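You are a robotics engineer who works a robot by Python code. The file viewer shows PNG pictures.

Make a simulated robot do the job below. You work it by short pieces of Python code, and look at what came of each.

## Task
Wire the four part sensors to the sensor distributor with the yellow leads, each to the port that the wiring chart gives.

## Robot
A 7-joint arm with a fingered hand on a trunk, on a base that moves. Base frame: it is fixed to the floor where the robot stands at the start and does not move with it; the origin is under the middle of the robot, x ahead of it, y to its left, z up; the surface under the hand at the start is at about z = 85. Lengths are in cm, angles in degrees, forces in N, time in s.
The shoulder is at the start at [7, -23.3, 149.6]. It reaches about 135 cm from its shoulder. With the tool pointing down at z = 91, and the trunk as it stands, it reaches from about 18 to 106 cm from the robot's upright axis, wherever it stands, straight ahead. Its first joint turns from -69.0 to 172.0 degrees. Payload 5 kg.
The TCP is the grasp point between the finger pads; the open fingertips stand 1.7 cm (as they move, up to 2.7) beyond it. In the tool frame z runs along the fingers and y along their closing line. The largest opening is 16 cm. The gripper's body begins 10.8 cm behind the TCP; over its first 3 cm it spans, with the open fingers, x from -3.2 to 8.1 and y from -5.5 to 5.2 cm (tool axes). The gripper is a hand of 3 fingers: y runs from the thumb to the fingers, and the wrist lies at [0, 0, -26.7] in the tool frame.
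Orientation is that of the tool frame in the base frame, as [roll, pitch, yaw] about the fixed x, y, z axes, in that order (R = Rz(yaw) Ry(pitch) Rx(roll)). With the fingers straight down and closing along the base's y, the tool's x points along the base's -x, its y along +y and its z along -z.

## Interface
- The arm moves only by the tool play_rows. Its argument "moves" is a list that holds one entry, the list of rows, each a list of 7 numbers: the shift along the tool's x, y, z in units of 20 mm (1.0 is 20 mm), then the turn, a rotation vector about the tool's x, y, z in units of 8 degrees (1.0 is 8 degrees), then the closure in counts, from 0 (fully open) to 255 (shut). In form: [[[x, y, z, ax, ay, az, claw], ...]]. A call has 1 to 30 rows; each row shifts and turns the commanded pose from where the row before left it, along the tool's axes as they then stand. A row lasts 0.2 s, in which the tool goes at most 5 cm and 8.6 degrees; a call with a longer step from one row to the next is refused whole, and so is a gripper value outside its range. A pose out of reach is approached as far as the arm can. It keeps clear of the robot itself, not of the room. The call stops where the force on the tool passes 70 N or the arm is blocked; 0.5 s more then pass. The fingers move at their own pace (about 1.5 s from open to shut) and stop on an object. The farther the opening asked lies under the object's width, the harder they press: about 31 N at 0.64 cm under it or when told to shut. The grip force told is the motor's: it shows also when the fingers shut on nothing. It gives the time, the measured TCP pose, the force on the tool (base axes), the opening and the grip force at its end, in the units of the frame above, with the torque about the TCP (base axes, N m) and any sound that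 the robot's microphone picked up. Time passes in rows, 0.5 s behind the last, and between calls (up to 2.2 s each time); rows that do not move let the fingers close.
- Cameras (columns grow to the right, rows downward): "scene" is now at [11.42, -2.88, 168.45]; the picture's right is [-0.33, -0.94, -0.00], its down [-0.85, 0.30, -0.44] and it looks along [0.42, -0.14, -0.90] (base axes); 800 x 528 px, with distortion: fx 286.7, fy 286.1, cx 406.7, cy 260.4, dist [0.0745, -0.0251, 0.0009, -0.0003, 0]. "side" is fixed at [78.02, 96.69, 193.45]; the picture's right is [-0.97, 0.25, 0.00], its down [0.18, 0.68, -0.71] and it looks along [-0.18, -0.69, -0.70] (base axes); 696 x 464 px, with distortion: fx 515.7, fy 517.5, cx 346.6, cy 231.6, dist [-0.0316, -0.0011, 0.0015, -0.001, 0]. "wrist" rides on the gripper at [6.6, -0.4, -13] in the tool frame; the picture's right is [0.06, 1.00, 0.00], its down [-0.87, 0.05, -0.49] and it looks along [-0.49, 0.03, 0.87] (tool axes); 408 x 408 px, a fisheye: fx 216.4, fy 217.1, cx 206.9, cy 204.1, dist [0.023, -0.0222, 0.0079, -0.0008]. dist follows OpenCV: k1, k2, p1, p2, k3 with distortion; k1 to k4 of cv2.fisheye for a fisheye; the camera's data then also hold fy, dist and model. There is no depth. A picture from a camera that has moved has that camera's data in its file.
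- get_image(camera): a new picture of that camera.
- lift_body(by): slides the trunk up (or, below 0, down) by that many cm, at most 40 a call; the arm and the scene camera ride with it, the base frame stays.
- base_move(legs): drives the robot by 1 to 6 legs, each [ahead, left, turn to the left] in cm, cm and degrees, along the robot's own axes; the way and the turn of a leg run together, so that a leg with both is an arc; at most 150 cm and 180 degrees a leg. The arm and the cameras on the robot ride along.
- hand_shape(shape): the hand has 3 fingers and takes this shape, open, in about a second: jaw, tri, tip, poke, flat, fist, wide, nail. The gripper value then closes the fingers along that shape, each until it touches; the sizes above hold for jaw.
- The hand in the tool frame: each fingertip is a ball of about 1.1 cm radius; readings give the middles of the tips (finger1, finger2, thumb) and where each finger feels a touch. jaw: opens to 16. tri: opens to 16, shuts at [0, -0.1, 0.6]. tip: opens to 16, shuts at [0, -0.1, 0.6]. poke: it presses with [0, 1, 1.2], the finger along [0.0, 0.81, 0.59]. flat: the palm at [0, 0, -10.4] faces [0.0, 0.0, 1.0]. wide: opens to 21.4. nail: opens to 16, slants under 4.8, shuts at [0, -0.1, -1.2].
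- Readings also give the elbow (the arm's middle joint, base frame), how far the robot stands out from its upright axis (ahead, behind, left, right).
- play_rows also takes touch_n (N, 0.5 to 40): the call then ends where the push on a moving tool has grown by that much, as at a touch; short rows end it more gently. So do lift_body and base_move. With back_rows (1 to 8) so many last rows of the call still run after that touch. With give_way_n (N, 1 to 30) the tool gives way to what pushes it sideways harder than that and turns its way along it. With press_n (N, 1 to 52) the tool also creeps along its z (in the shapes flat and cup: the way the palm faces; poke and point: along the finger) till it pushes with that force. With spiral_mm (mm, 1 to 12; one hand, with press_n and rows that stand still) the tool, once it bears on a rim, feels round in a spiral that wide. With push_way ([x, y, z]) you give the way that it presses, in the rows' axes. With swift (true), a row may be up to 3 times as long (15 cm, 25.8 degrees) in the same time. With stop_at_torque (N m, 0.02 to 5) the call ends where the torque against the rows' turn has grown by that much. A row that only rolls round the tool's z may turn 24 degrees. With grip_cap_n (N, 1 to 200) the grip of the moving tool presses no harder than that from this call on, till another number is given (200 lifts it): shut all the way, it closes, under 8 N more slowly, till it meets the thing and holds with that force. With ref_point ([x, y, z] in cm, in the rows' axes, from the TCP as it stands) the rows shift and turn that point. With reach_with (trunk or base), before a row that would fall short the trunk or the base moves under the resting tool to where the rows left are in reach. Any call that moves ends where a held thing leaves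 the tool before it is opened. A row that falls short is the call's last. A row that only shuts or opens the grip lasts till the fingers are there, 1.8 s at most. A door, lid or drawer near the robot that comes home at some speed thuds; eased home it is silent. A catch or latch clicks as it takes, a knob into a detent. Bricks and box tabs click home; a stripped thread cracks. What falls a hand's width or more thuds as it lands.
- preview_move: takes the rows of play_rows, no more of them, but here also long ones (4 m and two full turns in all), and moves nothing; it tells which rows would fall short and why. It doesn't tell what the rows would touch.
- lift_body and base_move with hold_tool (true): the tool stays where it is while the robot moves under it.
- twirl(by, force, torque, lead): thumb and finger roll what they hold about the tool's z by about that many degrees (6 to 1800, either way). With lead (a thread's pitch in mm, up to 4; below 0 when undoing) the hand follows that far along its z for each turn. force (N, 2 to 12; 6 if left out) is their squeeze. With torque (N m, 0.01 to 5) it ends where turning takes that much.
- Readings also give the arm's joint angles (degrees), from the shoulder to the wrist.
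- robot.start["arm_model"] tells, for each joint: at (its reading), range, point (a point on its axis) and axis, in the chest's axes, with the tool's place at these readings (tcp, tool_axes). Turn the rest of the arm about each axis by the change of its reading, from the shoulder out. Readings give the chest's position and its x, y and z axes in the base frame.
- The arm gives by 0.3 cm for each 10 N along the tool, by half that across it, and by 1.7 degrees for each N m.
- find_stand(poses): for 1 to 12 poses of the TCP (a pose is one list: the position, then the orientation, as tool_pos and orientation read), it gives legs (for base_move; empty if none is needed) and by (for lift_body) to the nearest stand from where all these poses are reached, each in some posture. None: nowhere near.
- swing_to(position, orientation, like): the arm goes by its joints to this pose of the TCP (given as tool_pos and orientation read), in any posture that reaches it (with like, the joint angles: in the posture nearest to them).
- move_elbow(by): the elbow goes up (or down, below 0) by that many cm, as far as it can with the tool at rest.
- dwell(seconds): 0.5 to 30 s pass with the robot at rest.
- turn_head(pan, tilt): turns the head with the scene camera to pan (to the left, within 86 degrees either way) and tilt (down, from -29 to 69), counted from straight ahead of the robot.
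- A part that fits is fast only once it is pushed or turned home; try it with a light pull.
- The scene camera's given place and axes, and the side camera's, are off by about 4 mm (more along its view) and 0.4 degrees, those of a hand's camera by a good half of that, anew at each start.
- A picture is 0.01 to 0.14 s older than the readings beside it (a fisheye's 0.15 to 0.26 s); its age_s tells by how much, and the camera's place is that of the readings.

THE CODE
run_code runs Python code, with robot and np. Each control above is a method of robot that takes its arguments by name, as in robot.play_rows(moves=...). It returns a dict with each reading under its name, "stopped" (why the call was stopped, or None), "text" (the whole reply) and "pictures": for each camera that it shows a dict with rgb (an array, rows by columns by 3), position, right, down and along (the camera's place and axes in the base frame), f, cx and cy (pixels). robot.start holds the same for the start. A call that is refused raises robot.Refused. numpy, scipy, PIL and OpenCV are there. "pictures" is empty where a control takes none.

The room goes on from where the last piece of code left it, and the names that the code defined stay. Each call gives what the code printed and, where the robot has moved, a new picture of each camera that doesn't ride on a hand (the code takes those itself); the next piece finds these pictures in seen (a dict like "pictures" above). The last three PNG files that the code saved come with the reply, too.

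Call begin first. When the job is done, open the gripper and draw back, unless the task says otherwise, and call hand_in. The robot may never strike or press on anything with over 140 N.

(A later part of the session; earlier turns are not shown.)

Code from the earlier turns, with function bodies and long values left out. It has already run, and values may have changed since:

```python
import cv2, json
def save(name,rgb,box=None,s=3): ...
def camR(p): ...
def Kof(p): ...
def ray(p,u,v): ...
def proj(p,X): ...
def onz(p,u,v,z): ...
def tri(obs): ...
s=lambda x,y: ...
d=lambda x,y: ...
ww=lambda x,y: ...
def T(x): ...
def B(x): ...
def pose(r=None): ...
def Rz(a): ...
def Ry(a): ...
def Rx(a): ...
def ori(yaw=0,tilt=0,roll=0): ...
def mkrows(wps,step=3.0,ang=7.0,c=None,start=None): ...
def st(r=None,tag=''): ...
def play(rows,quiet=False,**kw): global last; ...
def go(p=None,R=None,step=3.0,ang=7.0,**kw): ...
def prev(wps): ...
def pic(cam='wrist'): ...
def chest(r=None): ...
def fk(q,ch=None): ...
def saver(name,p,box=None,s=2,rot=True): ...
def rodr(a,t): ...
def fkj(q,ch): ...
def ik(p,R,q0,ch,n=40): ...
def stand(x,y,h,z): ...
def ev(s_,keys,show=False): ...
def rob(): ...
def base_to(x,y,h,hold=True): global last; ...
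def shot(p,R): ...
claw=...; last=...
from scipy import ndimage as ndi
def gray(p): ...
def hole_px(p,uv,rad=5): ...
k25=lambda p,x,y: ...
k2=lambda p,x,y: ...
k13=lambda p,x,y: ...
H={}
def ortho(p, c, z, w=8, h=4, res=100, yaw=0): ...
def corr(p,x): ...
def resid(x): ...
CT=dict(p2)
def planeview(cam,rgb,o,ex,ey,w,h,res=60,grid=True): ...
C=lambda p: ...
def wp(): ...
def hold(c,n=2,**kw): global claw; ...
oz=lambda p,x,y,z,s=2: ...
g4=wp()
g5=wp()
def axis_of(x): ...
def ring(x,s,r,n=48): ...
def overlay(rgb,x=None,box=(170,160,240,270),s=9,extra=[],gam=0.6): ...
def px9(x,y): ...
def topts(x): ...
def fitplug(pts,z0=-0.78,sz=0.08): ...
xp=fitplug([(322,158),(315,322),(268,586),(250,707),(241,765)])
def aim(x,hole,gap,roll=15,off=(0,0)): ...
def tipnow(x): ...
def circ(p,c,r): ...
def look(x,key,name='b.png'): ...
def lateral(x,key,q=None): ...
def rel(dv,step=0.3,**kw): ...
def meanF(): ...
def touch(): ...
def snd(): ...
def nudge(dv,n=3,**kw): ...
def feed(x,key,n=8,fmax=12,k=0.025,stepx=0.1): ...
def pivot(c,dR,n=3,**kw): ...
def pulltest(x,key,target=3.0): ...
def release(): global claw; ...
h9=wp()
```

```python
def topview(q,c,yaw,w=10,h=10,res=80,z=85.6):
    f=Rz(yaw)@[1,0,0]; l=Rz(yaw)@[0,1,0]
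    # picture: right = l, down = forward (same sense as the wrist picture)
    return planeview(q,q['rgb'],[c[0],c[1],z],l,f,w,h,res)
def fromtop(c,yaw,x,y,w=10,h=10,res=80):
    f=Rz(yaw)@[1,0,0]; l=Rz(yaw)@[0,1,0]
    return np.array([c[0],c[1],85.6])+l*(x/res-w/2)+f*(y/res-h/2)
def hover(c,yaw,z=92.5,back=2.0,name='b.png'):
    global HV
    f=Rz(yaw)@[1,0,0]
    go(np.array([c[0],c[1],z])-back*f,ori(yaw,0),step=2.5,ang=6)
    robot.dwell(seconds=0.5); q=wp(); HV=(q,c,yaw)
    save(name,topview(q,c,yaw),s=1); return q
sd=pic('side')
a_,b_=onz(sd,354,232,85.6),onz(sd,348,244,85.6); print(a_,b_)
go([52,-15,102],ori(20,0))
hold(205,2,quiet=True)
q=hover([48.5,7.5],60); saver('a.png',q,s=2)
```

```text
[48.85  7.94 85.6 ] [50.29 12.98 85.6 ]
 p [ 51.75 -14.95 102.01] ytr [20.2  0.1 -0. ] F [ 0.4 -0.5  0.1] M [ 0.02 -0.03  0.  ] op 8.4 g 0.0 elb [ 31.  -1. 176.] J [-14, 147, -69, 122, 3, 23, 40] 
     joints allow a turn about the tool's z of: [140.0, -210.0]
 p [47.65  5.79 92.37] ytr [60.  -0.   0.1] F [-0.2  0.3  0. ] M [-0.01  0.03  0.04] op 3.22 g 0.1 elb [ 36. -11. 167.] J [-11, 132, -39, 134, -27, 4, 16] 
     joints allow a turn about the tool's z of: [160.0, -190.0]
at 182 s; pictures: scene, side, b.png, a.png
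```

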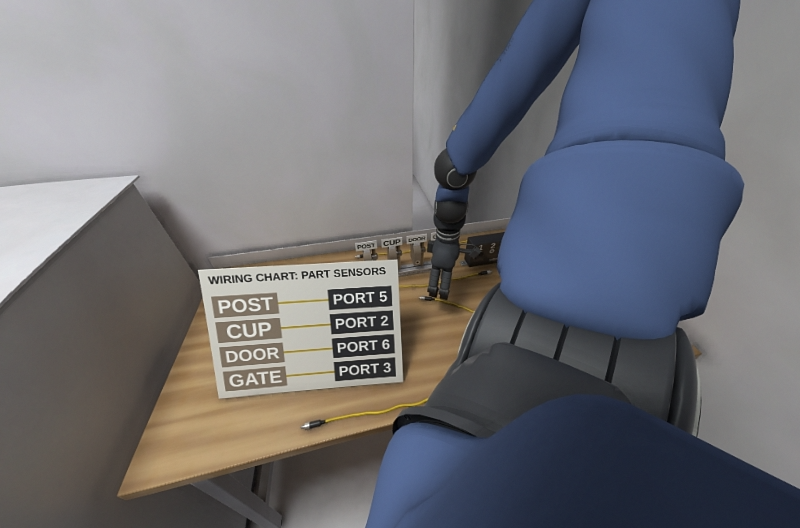

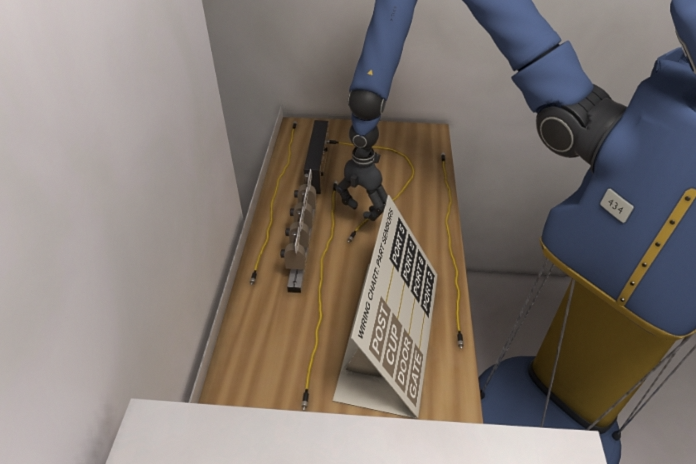

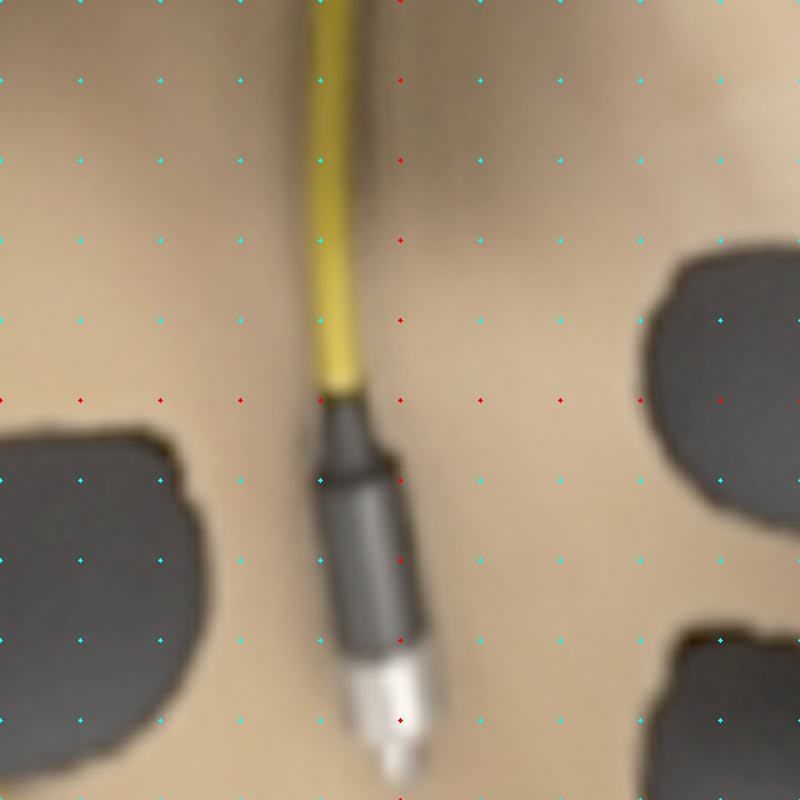

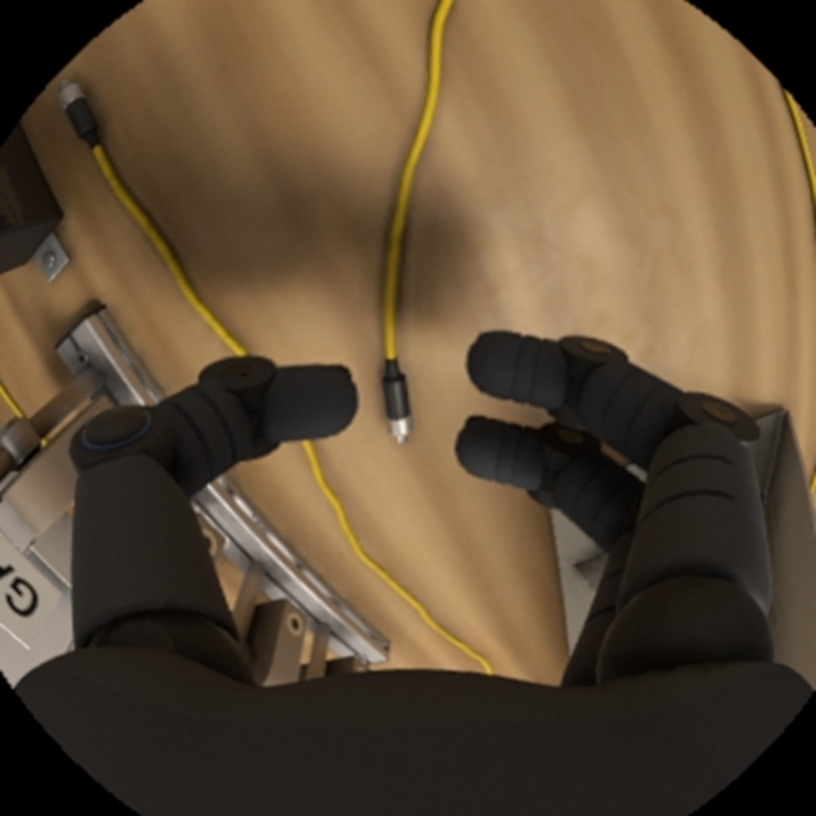

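```python
def pick(J,P,d=1.6,op=216,roll=0):
    global GP
    q,c,yaw=HV
    j=fromtop(c,yaw,*J);t=fromtop(c,yaw,*P); f=(t-j)/np.linalg.norm(t-j); y=np.degrees(np.arctan2(f[1],f[0]))
    y=yaw+(y-yaw+180)%360-180
    g=j+d*f; print('grasp',g,'yaw',y,'len',np.linalg.norm(t-j)); GP=(g,y)
    hold(op,2,quiet=True)
    go([g[0],g[1],88],ori(y,0,roll),step=1.5,quiet=True)
    go([g[0],g[1],85.4],ori(y,0,roll),step=0.5,touch_n=4)
    if last['stopped']: print('EARLY TOUCH'); return False
    hold(op,10,press_n=3)
    if pose()[0][2]>85.15: print('STANDS HIGH'); return False
    hold(255,8,press_n=3,grip_cap_n=5,quiet=True)
    p,R=pose(); go(p+[0,0,4],R,step=0.8,quiet=True)
    hold(255,3,grip_cap_n=10,quiet=True); hold(255,3,grip_cap_n=18)
    return last['opening']>0.15
ok=pick((341,393),(402,785)); print(ok)
q=wp(); save('b.png',np.hstack([overlay(q['rgb']),overlay(q['rgb'],xp)]),s=1)
```

```text
grasp [49.67  8.55 85.6 ] yaw 68.84498585478698 len 4.958972297764935
 p [49.8   8.28 85.45] ytr [68.8  0.2 -0.3] F [ 0.7 -0.3  0.5] M [ 0.02  0.02 -0.02] op 2.4 g 0.1 elb [ 42.  -9. 160.] J [-22, 126, -31, 129, -27, -2, 8] 
     joints allow a turn about the tool's z of: [170.0, -180.0]
 p [49.69  8.18 84.79] ytr [68.8  0.2 -0.2] F [ 0.  -0.9  1.4] M [ 0.03  0.04 -0.01] op 2.39 g 0.2 elb [ 42. -10. 159.] J [-22, 126, -30, 129, -27, -2, 8] 
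     mean force: [-0.18, 0.15, 1.08] | touch: [[1.67, 1.97, -0.21], [-1.33, 2.06, -0.16], -] | joints allow a turn about the tool's z of: [170.0, -180.0]
 p [49.65  8.3  88.61] ytr [68.8  0.2 -0.4] F [ 0.6 -0.3 -1.4] M [0.   0.   0.01] op 0.14 g 18.1 elb [ 40.  -9. 163.] J [-18, 129, -33, 131, -27, 1, 9] 
     mean force: [-0.43, -0.28, -0.22] | touch: [[0.86, 0.3, -0.31], [-1.11, 0.38, -0.25], [-0.51, -0.76, -0.33]] | joints allow a turn about the tool's z of: [160.0, -180.0]
False
at 194 s; pictures: scene, side, b.png
```

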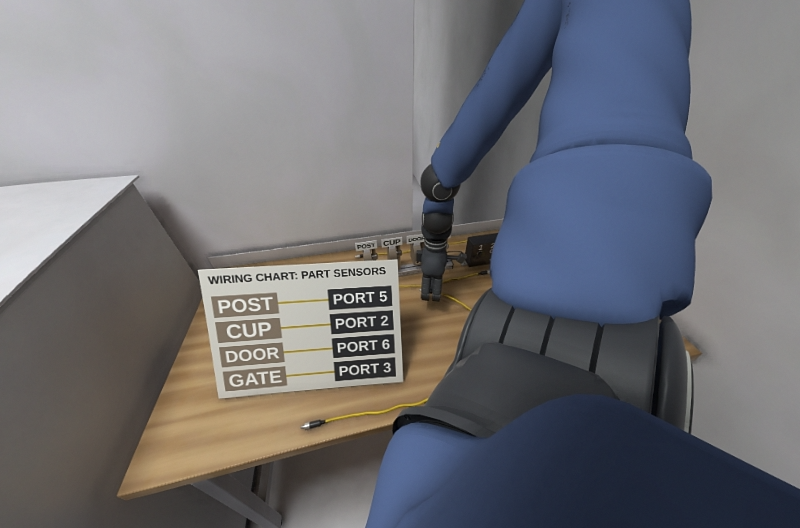

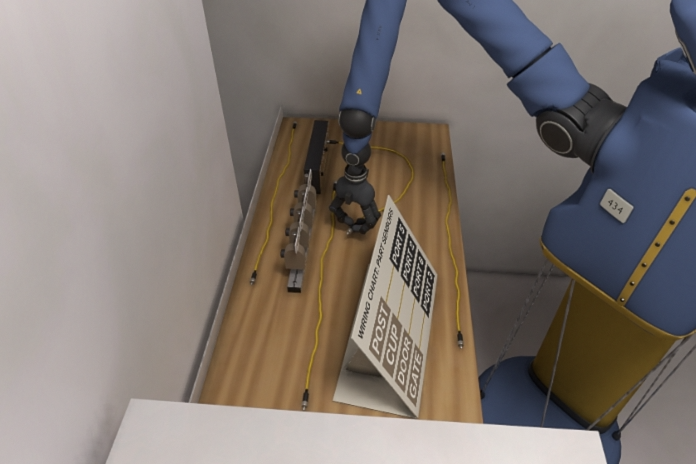

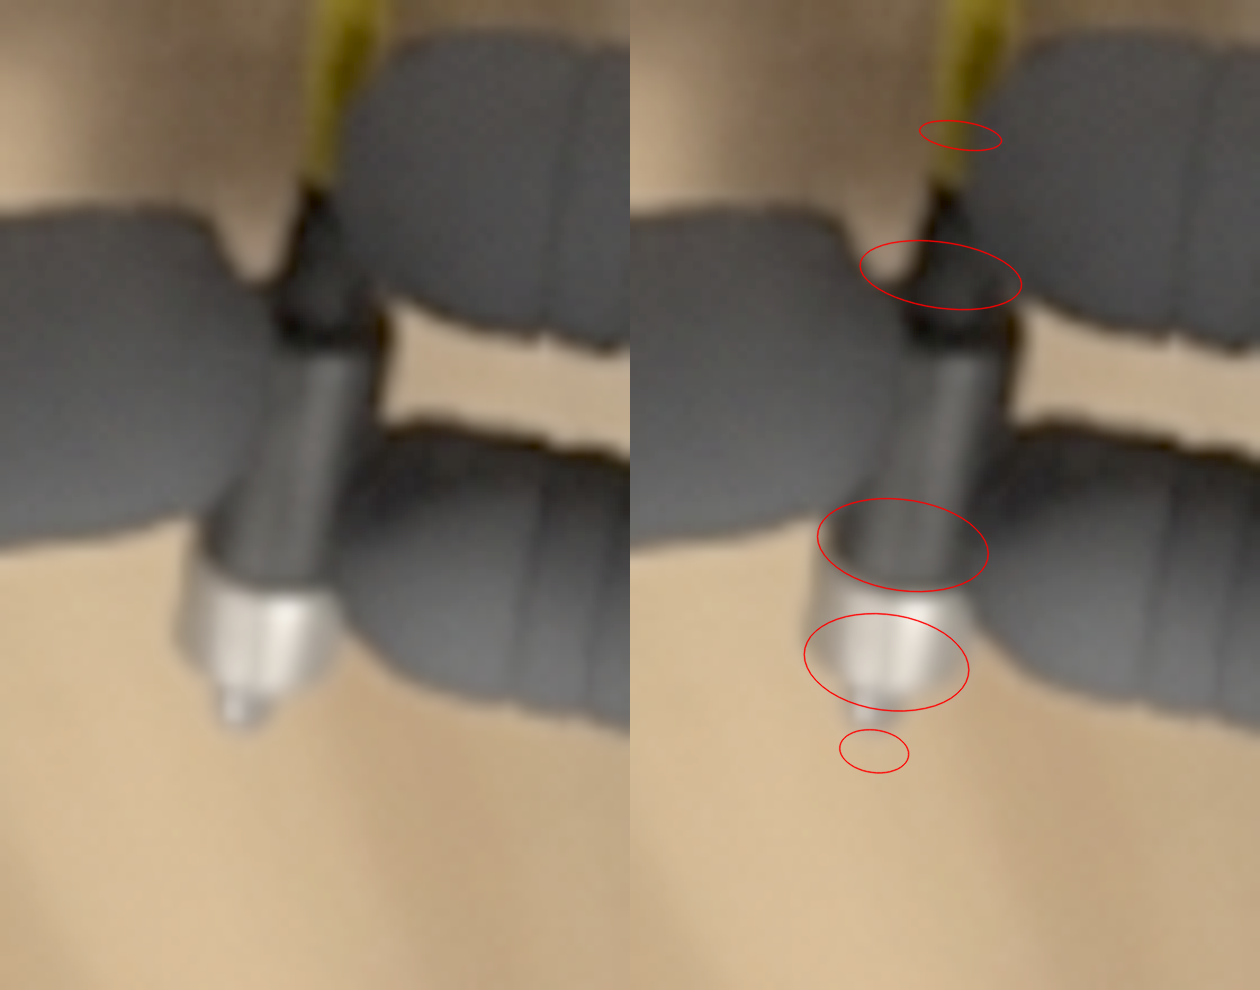

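```python
p,R=pose(); go([p[0],p[1],85.3],R,step=0.5,touch_n=2)
hold(216,3)
hold(216,12,press_n=3)
robot.dwell(seconds=0.5); q1=wp()
save('b.png',np.hstack([overlay(q1['rgb']),overlay(g5['rgb'])]),s=1)
```

```text
p [49.74  8.23 85.48] ytr [68.8  0.2 -0.4] F [-0.3  0.7  0.1] M [-0.02  0.02  0.  ] op 0.08 g 17.8 elb [ 41. -10. 159.] J [-21, 126, -31, 129, -28, -2, 8] STOP:stopped in row 7: the force on the tool changed by as much as was asked; the commanded pose now lies on the row's line, as far along as the tool got
     touch: [[1.03, 0.34, -0.25], [-1.13, 0.5, -0.3], [-0.51, -0.62, -0.39]] | joints allow a turn about the tool's z of: [170.0, -180.0] | stopped in row 7: the force on the tool changed by as much as was asked; the commanded pose now lies on the row's line, as far along as the tool got
 p [49.7   8.33 85.36] ytr [68.8  0.2 -0.4] F [-0.4 -0.7 -0.3] M [-0.02 -0.01  0.04] op 2.44 g 0.1 elb [ 42. -10. 159.] J [-21, 126, -31, 129, -28, -2, 8] 
     mean force: [-0.12, -0.06, 0.14] | joints allow a turn about the tool's z of: [170.0, -180.0]
 p [49.7   8.27 84.86] ytr [68.8  0.2 -0.3] F [-0.9 -0.   5.1] M [0.01 0.08 0.02] op 2.46 g 0.1 elb [ 42. -10. 159.] J [-22, 125, -30, 129, -28, -2, 8] 
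     mean force: [-0.5, 0.07, 1.29] | touch: [[1.69, 1.85, -0.13], [-1.45, 1.79, -0.24], -] | joints allow a turn about the tool's z of: [170.0, -180.0]
at 201 s; pictures: scene, side, b.png
```

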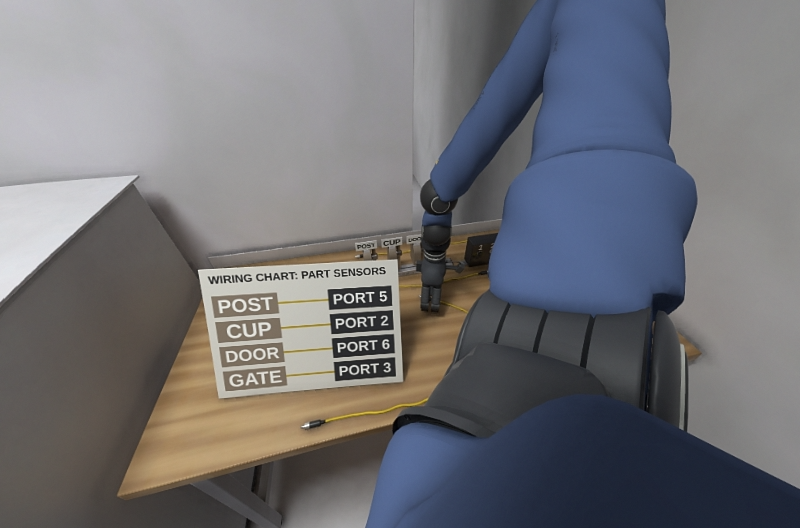

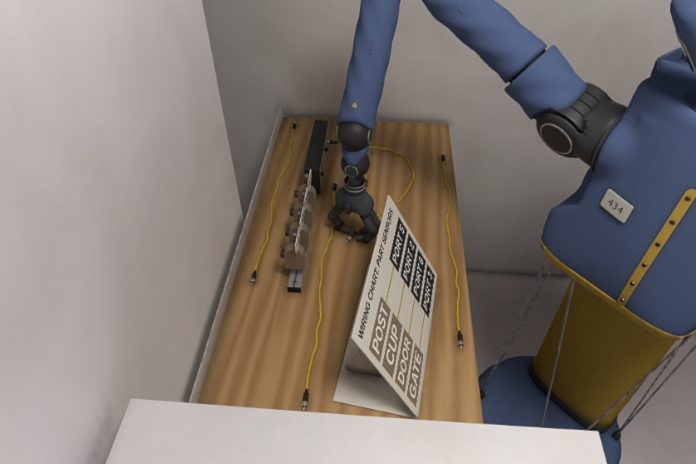

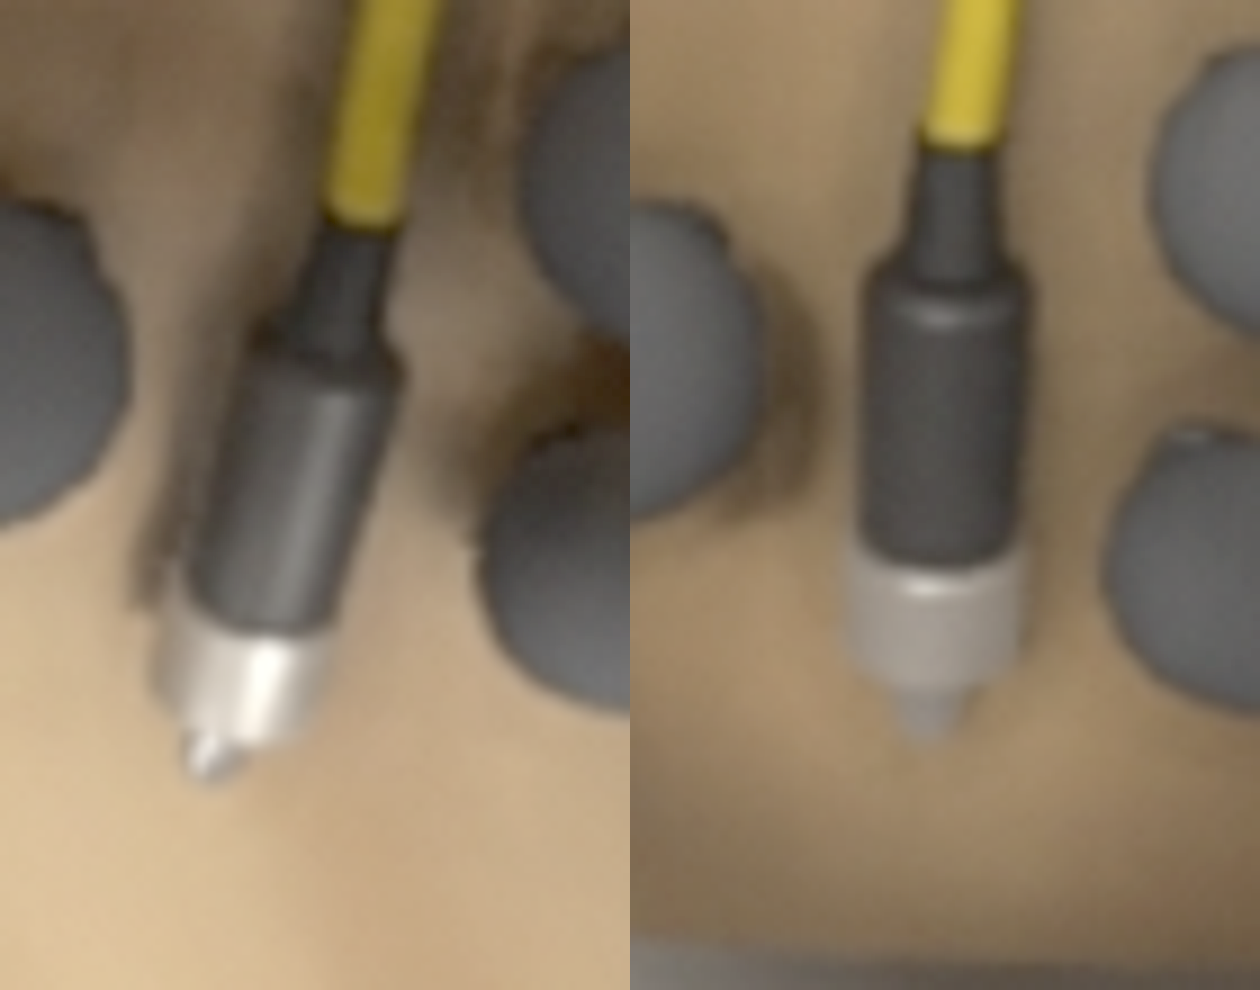

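```python
from scipy.optimize import minimize
def chroma(rgb):
    f=cv2.GaussianBlur(rgb.astype(np.float32),(0,0),0.6)+4
    return (f[...,0]-f[...,2])/(f[...,0]+f[...,2]), (f[...,1]-f[...,2])/(f[...,0]+f[...,2]), f.mean(2)
def samp(im,uv): return ndi.map_coordinates(im,[uv[...,1],uv[...,0]],order=1,mode='nearest')
def findplug(cam,rgb,zp,j0,th0,dxy=1.0,dth=20):
    # plane z=zp in the camera's frame; junction j, heading th (from junction toward the pin)
    ch,yl,br=chroma(rgb)
    ins=np.array([(s,t) for s in np.arange(1.3,4.0,0.2) for t in (-.38,-.2,0,.2,.38)]+[(s,t) for s in (.15,.3,.5,.7) for t in (-.1,0,.1)]*2)
    out=np.array([(s,t) for s in np.arange(1.3,4.0,0.2) for t in (-.78,.78)]+[(s,t) for s in (.1,.3,.5) for t in (-.55,.55)])
    cab=np.array([(s,t) for s in (-.15,-.3,-.5) for t in (-.08,0,.08)])
    def pts(v,a):
        c,s=np.cos(np.radians(v[2])),np.sin(np.radians(v[2]))
        return proj(cam,np.stack([v[0]+a[:,0]*c-a[:,1]*s,v[1]+a[:,0]*s+a[:,1]*c,np.full(len(a),zp)],1))
    def sc(v): return samp(ch,pts(v,ins)).mean()-np.minimum(samp(ch,pts(v,out)),0.4).mean()-0.4*samp(yl,pts(v,cab)).mean()
    G=[(j0[0]+a,j0[1]+b,th0+t) for a in np.arange(-dxy,dxy+.01,.25) for b in np.arange(-dxy,dxy+.01,.25) for t in np.arange(-dth,dth+.1,5)]
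    v=np.array(min(G,key=sc))
    r=minimize(sc,v,method='Nelder-Mead',options=dict(initial_simplex=v+np.array([[0,0,0],[.15,0,0],[0,.15,0],[0,0,3]]),xatol=.005,fatol=1e-5)); v=r.x
    ss=np.arange(-0.8,0.8,0.02); pr=np.mean([samp(br,pts(v,np.stack([ss,0*ss+t],1))) for t in (-.08,0,.08)],0)
    mid=(pr[ss<-.4].mean()+pr[ss>.35].mean())/2; i=np.argmax(pr<mid); s0=ss[i]
    v[:2]+=s0*np.array([np.cos(np.radians(v[2])),np.sin(np.radians(v[2]))])
    return v,r.fun,s0
print('ref g5',findplug(CT,g5['rgb'],-0.62,(1.7,0),180))
print('now',findplug(CT,q1['rgb'],84.85-85.6,(1.4,0),185))
print('hover g4',findplug(g4,g4['rgb'],85.6,(55,-45.4),-90))
print('hover',findplug(HV[0],HV[0]['rgb'],85.6,(49,7),65),fromtop(HV[1],HV[2],341,393))
```

```text
ref g5 (array([  1.74,   0.16, 179.95]), np.float64(-0.44737672805786133), np.float64(-0.01999999999999935))
now (array([  1.24,   0.38, 188.85]), np.float64(-0.3741146922111511), np.float64(-0.01999999999999935))
hover g4 (array([ 55.05, -45.28, -89.75]), np.float64(-0.3697931170463562), np.float64(-0.11999999999999944))
hover (array([49.1 ,  7.  , 69.45]), np.float64(-0.32063594460487366), np.float64(-0.13999999999999946)) [49.09  7.06 85.6 ]
at 201 s; pictures: none, as the robot has not moved
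```

```python
JT=np.array([1.8,0.1]); 
def align(zgo=85.4,j0=(1.7,0.1),th0=180):
    robot.dwell(seconds=0.5); q=wp(); p,R=pose()
    v,sc,s0=findplug(CT,q['rgb'],p[2]-85.6,j0,th0); print('  seen',v,round(sc,2),round(s0,2))
    dR=Rz(v[2]-181); t=np.r_[v[:2],0]-dR@np.r_[JT,0]
    Rn=R@dR; y=np.degrees(np.arctan2(-Rn[1,0],-Rn[0,0])); pn=p+R@t; pn[2]=zgo
    go(pn,ori(y,0),step=0.5,ang=3,quiet=True)
    return v,sc
def grasp(op=216):
    hold(op,12,press_n=3,quiet=True); hold(op,5,press_n=4)
    if pose()[0][2]>85.15: print('STANDS HIGH'); return False
    hold(255,8,press_n=4,grip_cap_n=5)
    p,R=pose(); go(p+[0,0,3],R,step=0.6)
    hold(255,3,grip_cap_n=10,quiet=True); hold(255,3,grip_cap_n=18)
    return True
rel([0,0,0.6],quiet=True)
align(j0=(1.24,0.38),th0=189); align()
grasp()
q=wp(); save('b.png',np.hstack([overlay(q['rgb']),overlay(q['rgb'],xp)]),s=1)
```

```text
seen [  1.28   0.38 188.52] -0.37 -0.06
  seen [  1.74   0.15 181.53] -0.38 -0.02
 p [49.87  8.86 84.8 ] ytr [61.   0.1 -0.2] F [ 0.1 -1.5  3.7] M [0.05 0.04 0.04] op 2.42 g 0.1 elb [ 42. -11. 158.] J [-22, 124, -29, 129, -30, -2, 16] 
     mean force: [-0.93, -0.16, 4.24] | touch: [[1.55, 1.79, -0.12], [-1.4, 1.87, -0.1], -] | joints allow a turn about the tool's z of: [160.0, -190.0]
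 p [49.86  8.88 84.75] ytr [61.   0.2 -0.2] F [-1.3 -0.   3.9] M [0.05 0.06 0.  ] op 0.71 g 5.4 elb [ 42. -11. 158.] J [-22, 124, -29, 129, -30, -2, 16] 
     mean force: [-0.46, 0.39, 3.72] | touch: [[1.53, 0.73, -0.62], [-1.5, 0.82, -0.53], [-0.08, -0.7, -1.03]] | joints allow a turn about the tool's z of: [160.0, -190.0]
 p [49.84  8.86 87.69] ytr [61.   0.2 -0.3] F [ 0.2  0.2 -0.7] M [-0.01 -0.01  0.02] op 0.66 g 5.3 elb [ 41. -11. 161.] J [-18, 127, -31, 130, -30, 0, 17] 
     touch: [[1.5, 0.45, -0.91], [-1.63, 0.36, -0.88], [-0.08, -0.69, -1.02]] | joints allow a turn about the tool's z of: [160.0, -190.0]
 p [49.86  8.85 87.65] ytr [61.   0.2 -0.3] F [-0.8 -0.9 -0.9] M [-0.01  0.02  0.04] op 0.43 g 18.3 elb [ 41. -11. 161.] J [-18, 126, -31, 130, -30, 0, 17] 
     mean force: [0.08, -0.31, -0.22] | touch: [[1.6, 0.42, -0.78], [-1.61, 0.39, -0.97], [-0.13, -0.62, -1.01]] | joints allow a turn about the tool's z of: [160.0, -190.0]
at 213 s; pictures: scene, side, b.png
```

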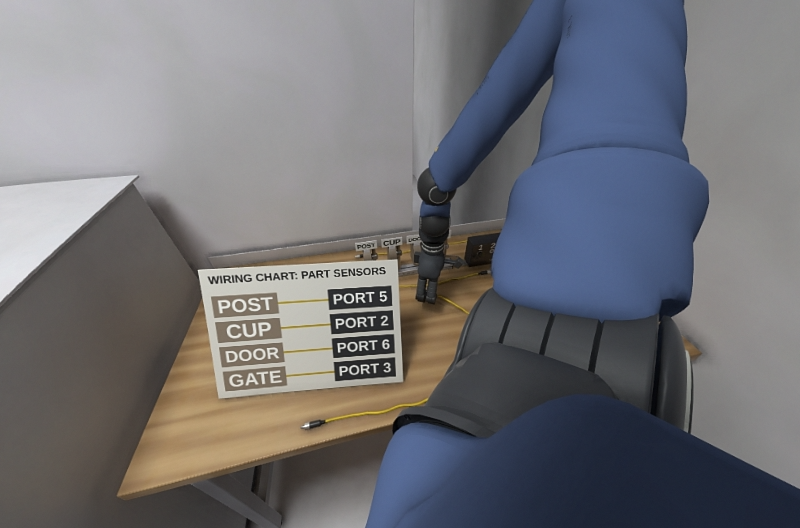

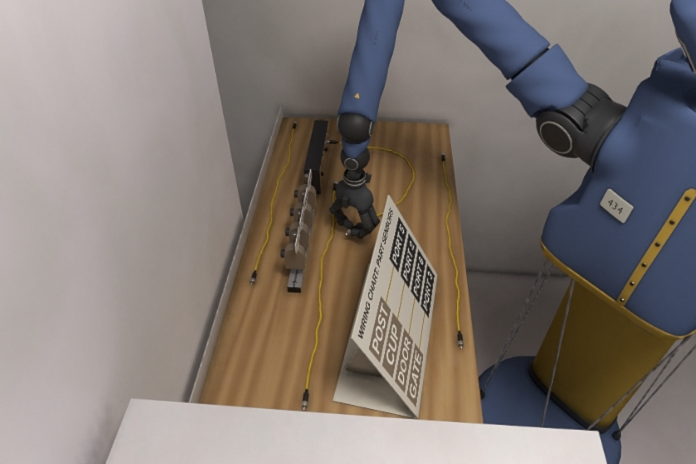

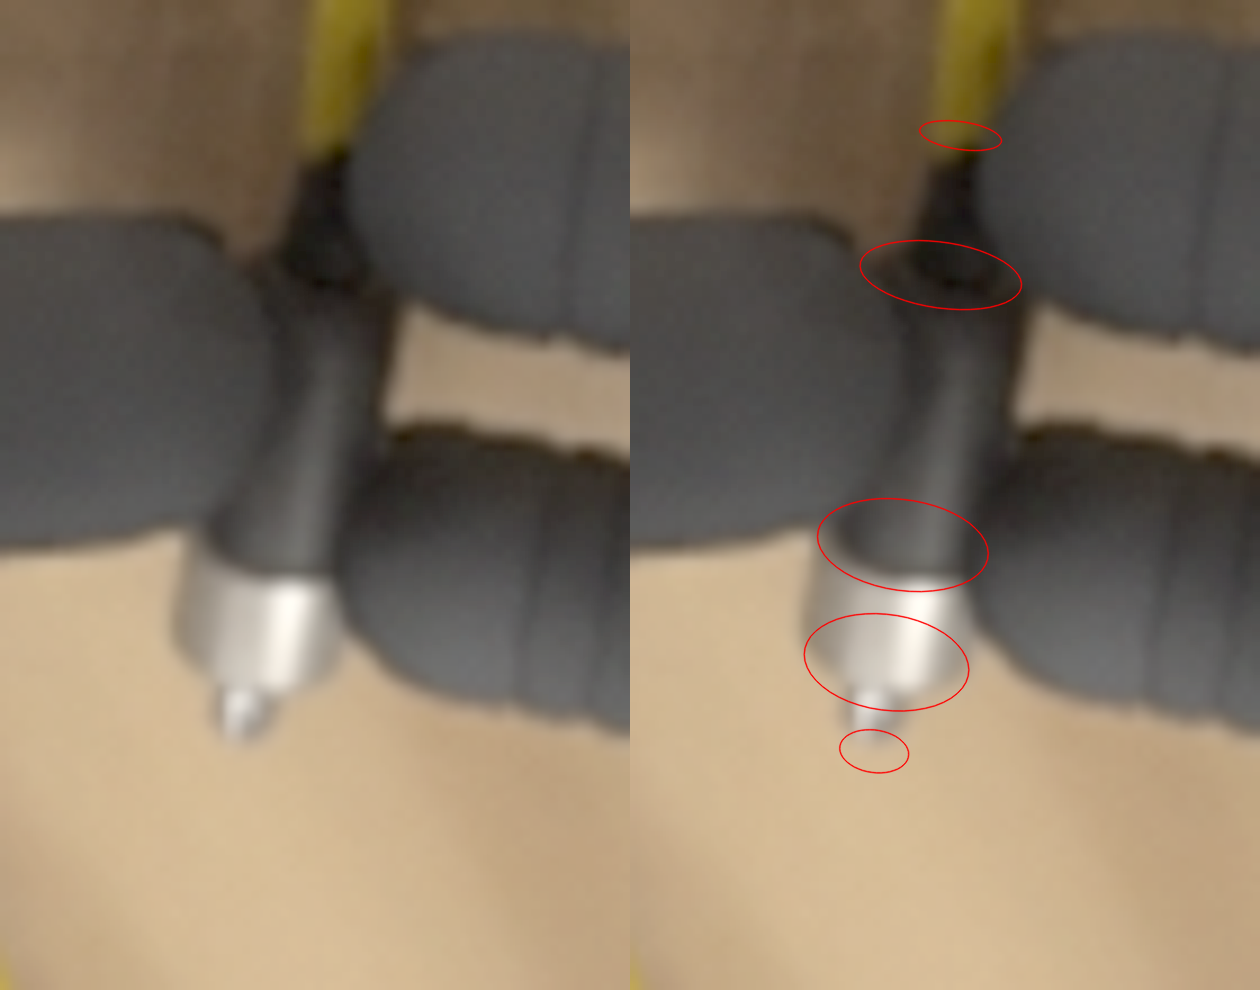

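```python
H['POST']=np.array([61.6,25.96,90.77])
for k in ('GATE','DOOR','CUP'): H[k][0]=61.6
go([50,8,93],ori(5,0),step=1.5,ang=4)
go([54.5,12,92],ori(4,0),step=1.5,quiet=True)
go(*aim(xp,H['POST'],2.5,roll=0),step=1.2,ang=3)
q=look(xp,'POST'); saver('a.png',q,s=1.5)
```

```text
p [49.95  8.04 93.01] ytr [ 5.2 -0.4  0. ] F [ 0.2 -0.6  0.1] M [ 0.01 -0.01  0.02] op 0.43 g 18.3 elb [ 36. -13. 164.] J [-9, 128, -34, 131, -34, 6, 72] 
     touch: [[1.58, 0.32, -0.78], [-1.58, 0.44, -1.0], [-0.04, -0.55, -1.01]] | joints allow a turn about the tool's z of: [100.0, -240.0]
 p [55.76 26.07 90.11] ytr [ 4.1 -1.   0.3] F [-0.8  0.1  0. ] M [0.   0.   0.02] op 0.43 g 17.5 elb [ 47.  -0. 159.] J [-36, 131, -1, 122, -38, 8, 87] 
     touch: [[1.54, 0.4, -0.73], [-1.64, 0.44, -1.0], [-0.03, -0.61, -0.97]] | joints allow a turn about the tool's z of: [90.0, -260.0]
tip-hole [-2.65  0.13  0.2 ] hole px [189.96 266.24] 24 pred [190.88 267.35]
at 221 s; pictures: scene, side, b.png, a.png
```

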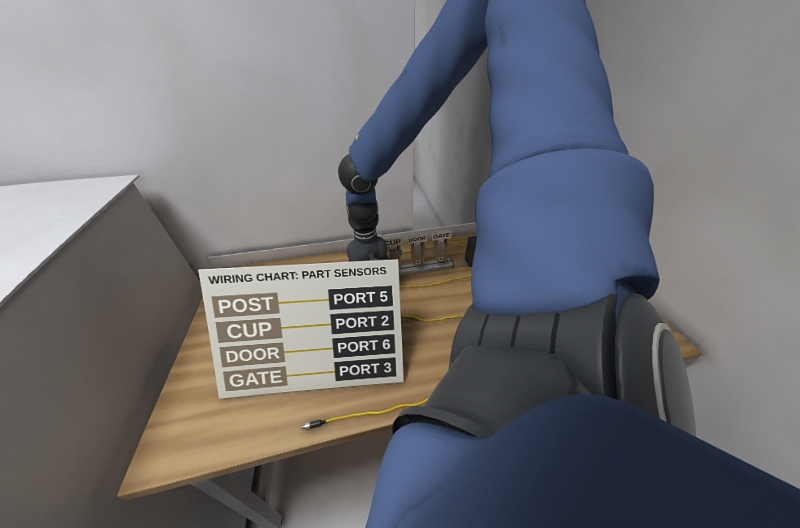

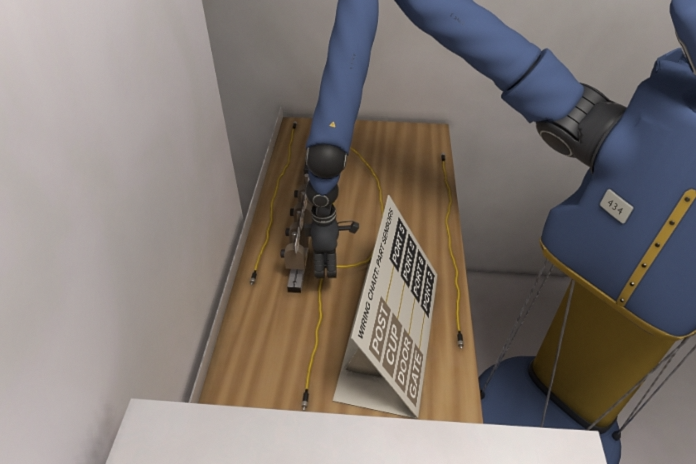

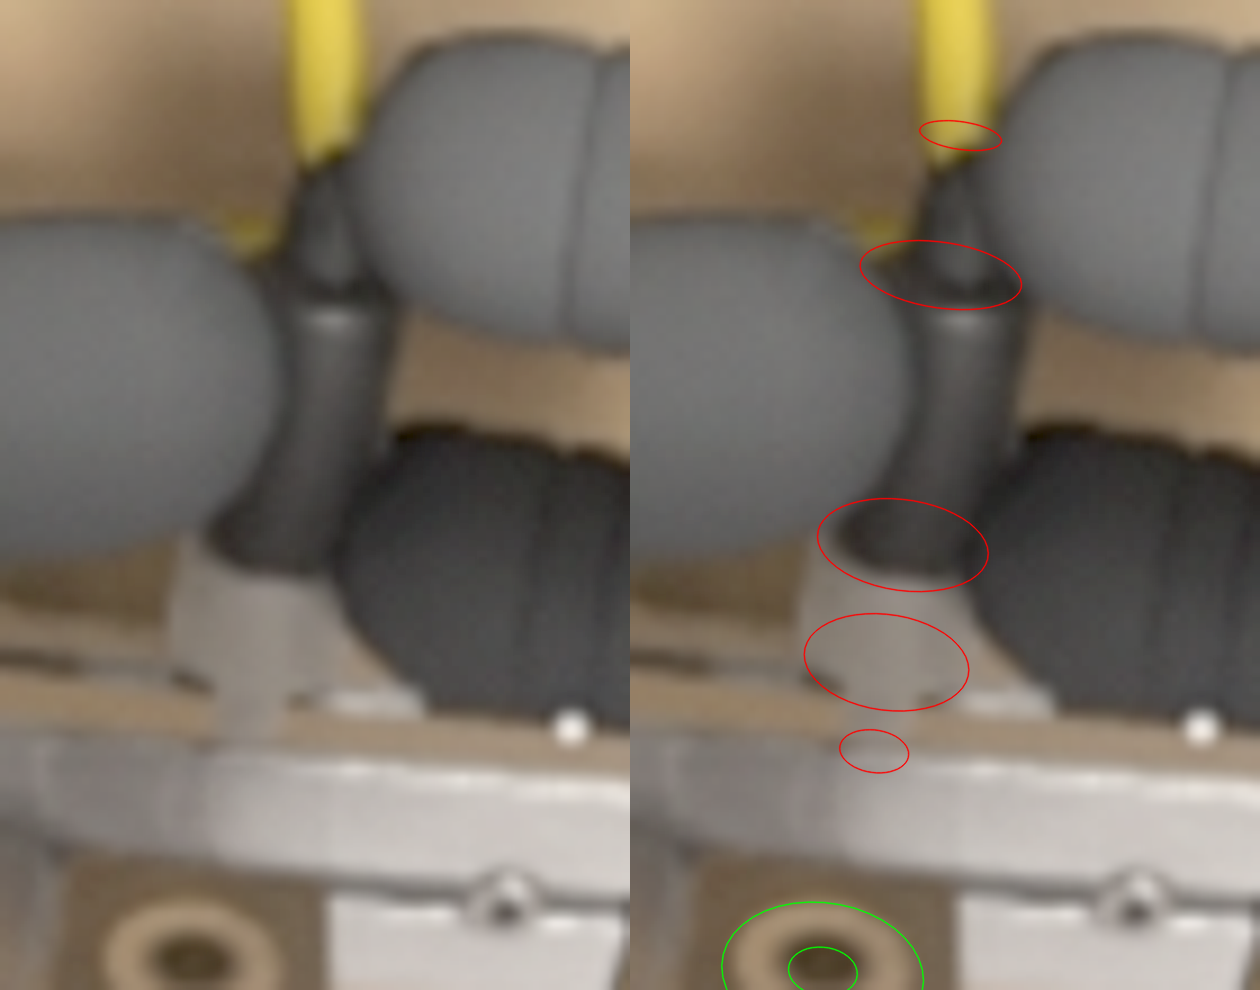

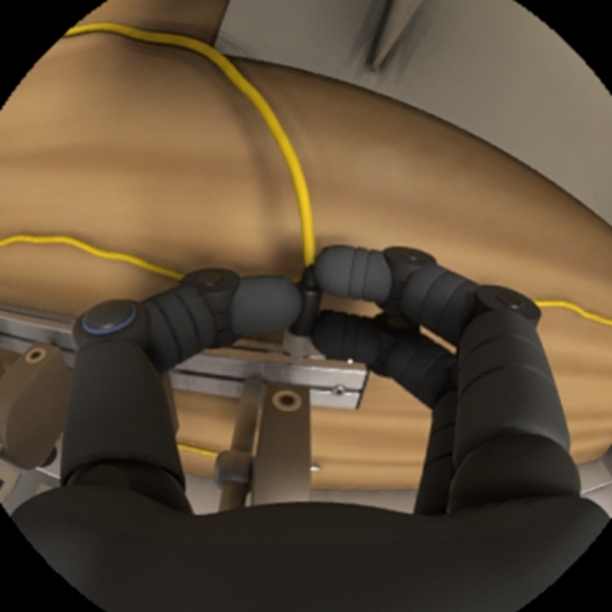

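```python
x2=fitplug([(322,160),(332,316),(278,574),(255,693),(245,747)])
def approach(x,key,roll=0,pitch=None):
    x=x.copy()
    p,R=aim(x,H[key],1.4,roll)
    if pitch is not None:
        c=H[key]-[1.4,0,0]; dR=Ry(pitch); p=c+dR@(p-c); R=dR@R
    go(p,R,step=0.6,ang=3,quiet=True)
    robot.dwell(seconds=0.5); e=lateral(x,key); rel([e[0]-0.9,e[1],e[2]],quiet=True)
    robot.dwell(seconds=0.5); q=wp(); e=lateral(x,key,q)
    return e,q
e,q=approach(x2,'POST',0,1.5)
save('a.png',np.hstack([overlay(q['rgb']),overlay(q['rgb'],x2)]),s=0.7)
if abs(e[1:]).max()<0.25:
    rel([0,e[1],e[2]],quiet=True); rel([e[0]+0.3,0,0],step=0.1,touch_n=3)
    print(tipnow(x2)-H['POST'])
    q=wp(); save('b.png',np.hstack([overlay(q['rgb']),overlay(q['rgb'],x2)]),s=0.7)
```

```text
plug [-2.27 -0.11 -0.75  4.11  0.39] tip [-3.12 -0.17 -0.75] axis [-1.   -0.07  0.01] res [ 1.7 -0.8 -2.6  1.1 -1.  -0.4 -0.1 -0.2  0.6  0.4  0.1  0.1]
hole px [197.59 254.61] 19 seen hole [61.6  25.96 90.67] hole-tip [ 1.36  0.18 -0.08]
hole px [195.23 249.75] 18 seen hole [61.6  25.92 90.67] hole-tip [ 0.8  -0.05  0.06]
 p [58.05 26.03 90.04] ytr [ 4.2 -1.1 -0.1] F [-2.6 -0.4  0. ] M [ 0.03 -0.01 -0.01] op 0.43 g 17.9 elb [ 47.   1. 159.] J [-37, 131, 0, 119, -38, 11, 86] STOP:stopped in row 8: the force on the tool changed by as much as was asked; the commanded pose now lies on the row's line, as far along as the tool got
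     touch: [[1.5, 0.33, -0.82], [-1.6, 0.45, -0.98], [-0.14, -0.58, -0.92]] | joints allow a turn about the tool's z of: [90.0, -260.0] | stopped in row 8: the force on the tool changed by as much as was asked; the commanded pose now lies on the row's line, as far along as the tool got
[-0.41  0.13 -0.04]
at 226 s; pictures: scene, side, a.png, b.png
```

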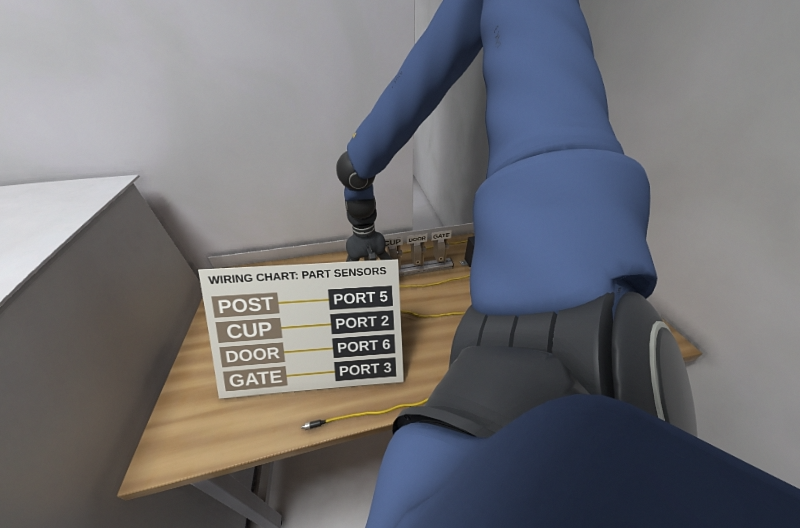

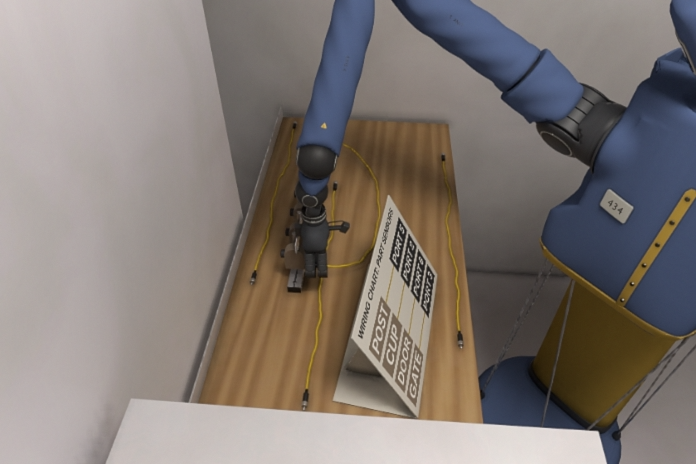

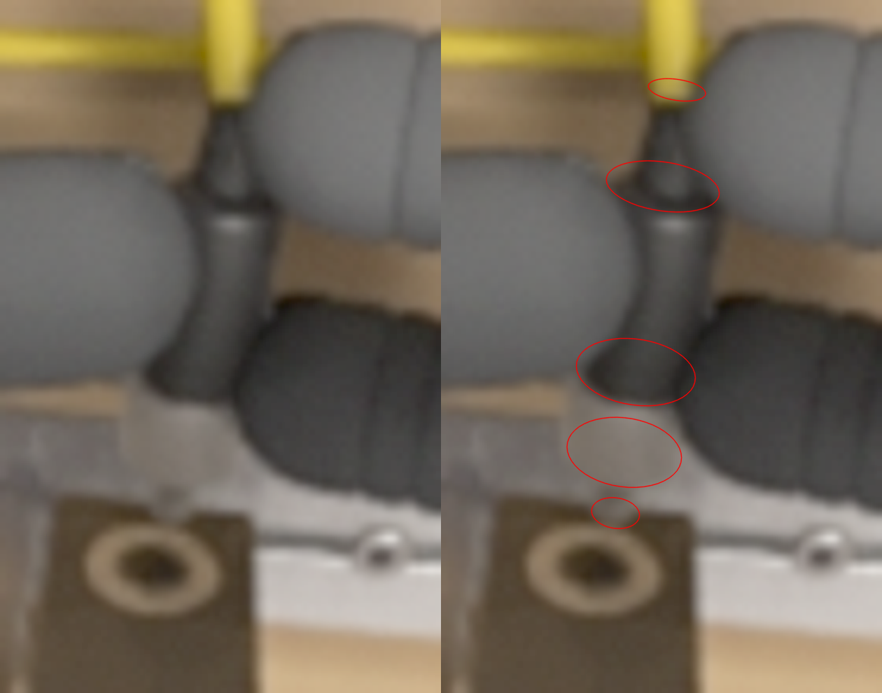

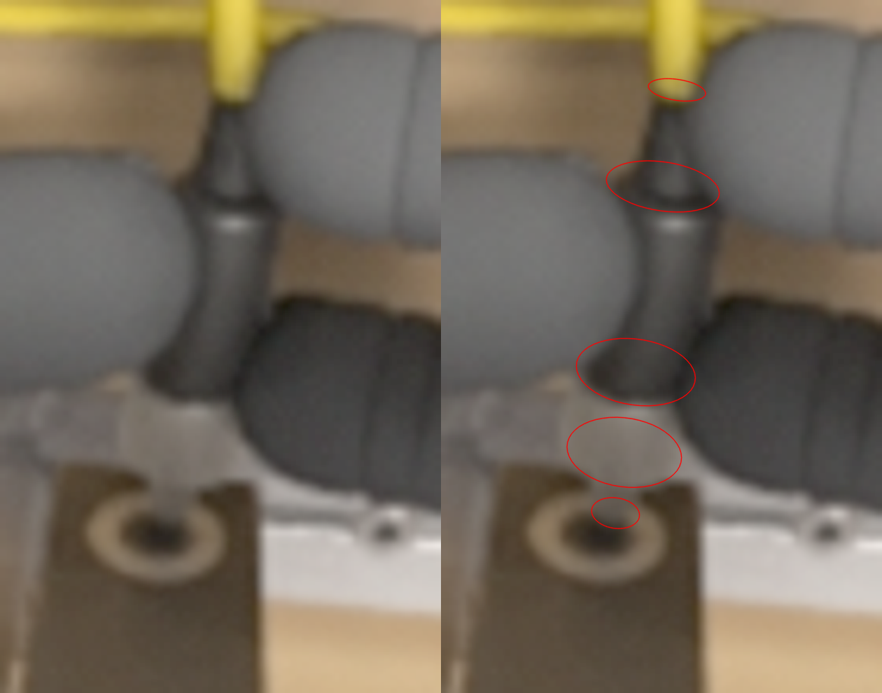

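```python
H['POST'][0]=tipnow(x2)[0]-0.03
e=lateral(x2,'POST',q)
rel([-0.45,0,0],quiet=True); rel([0,e[1],e[2]],quiet=True)
robot.dwell(seconds=0.5); q=wp(); H['POST'][1:]=tipnow(x2)[1:]; e=lateral(x2,'POST',q)
save('a.png',np.hstack([overlay(q['rgb']),overlay(q['rgb'],x2)]),s=0.7)
if abs(e[1:]).max()<0.2:
    rel([0,e[1],e[2]],quiet=True); rel([e[0]+0.4,0,0],step=0.1,touch_n=3)
    print(tipnow(x2)-H['POST'])
    q=wp(); save('b.png',np.hstack([overlay(q['rgb']),overlay(q['rgb'],x2)]),s=0.7)
```

```text
hole px [193.29 244.4 ] 16 seen hole [61.16 25.83 91.24] hole-tip [-0.03 -0.25  0.51]
hole px [200.4  245.92] 19 seen hole [61.16 26.04 91.02] hole-tip [ 0.61  0.3  -0.2 ]
at 228 s; pictures: scene, side, a.png
```

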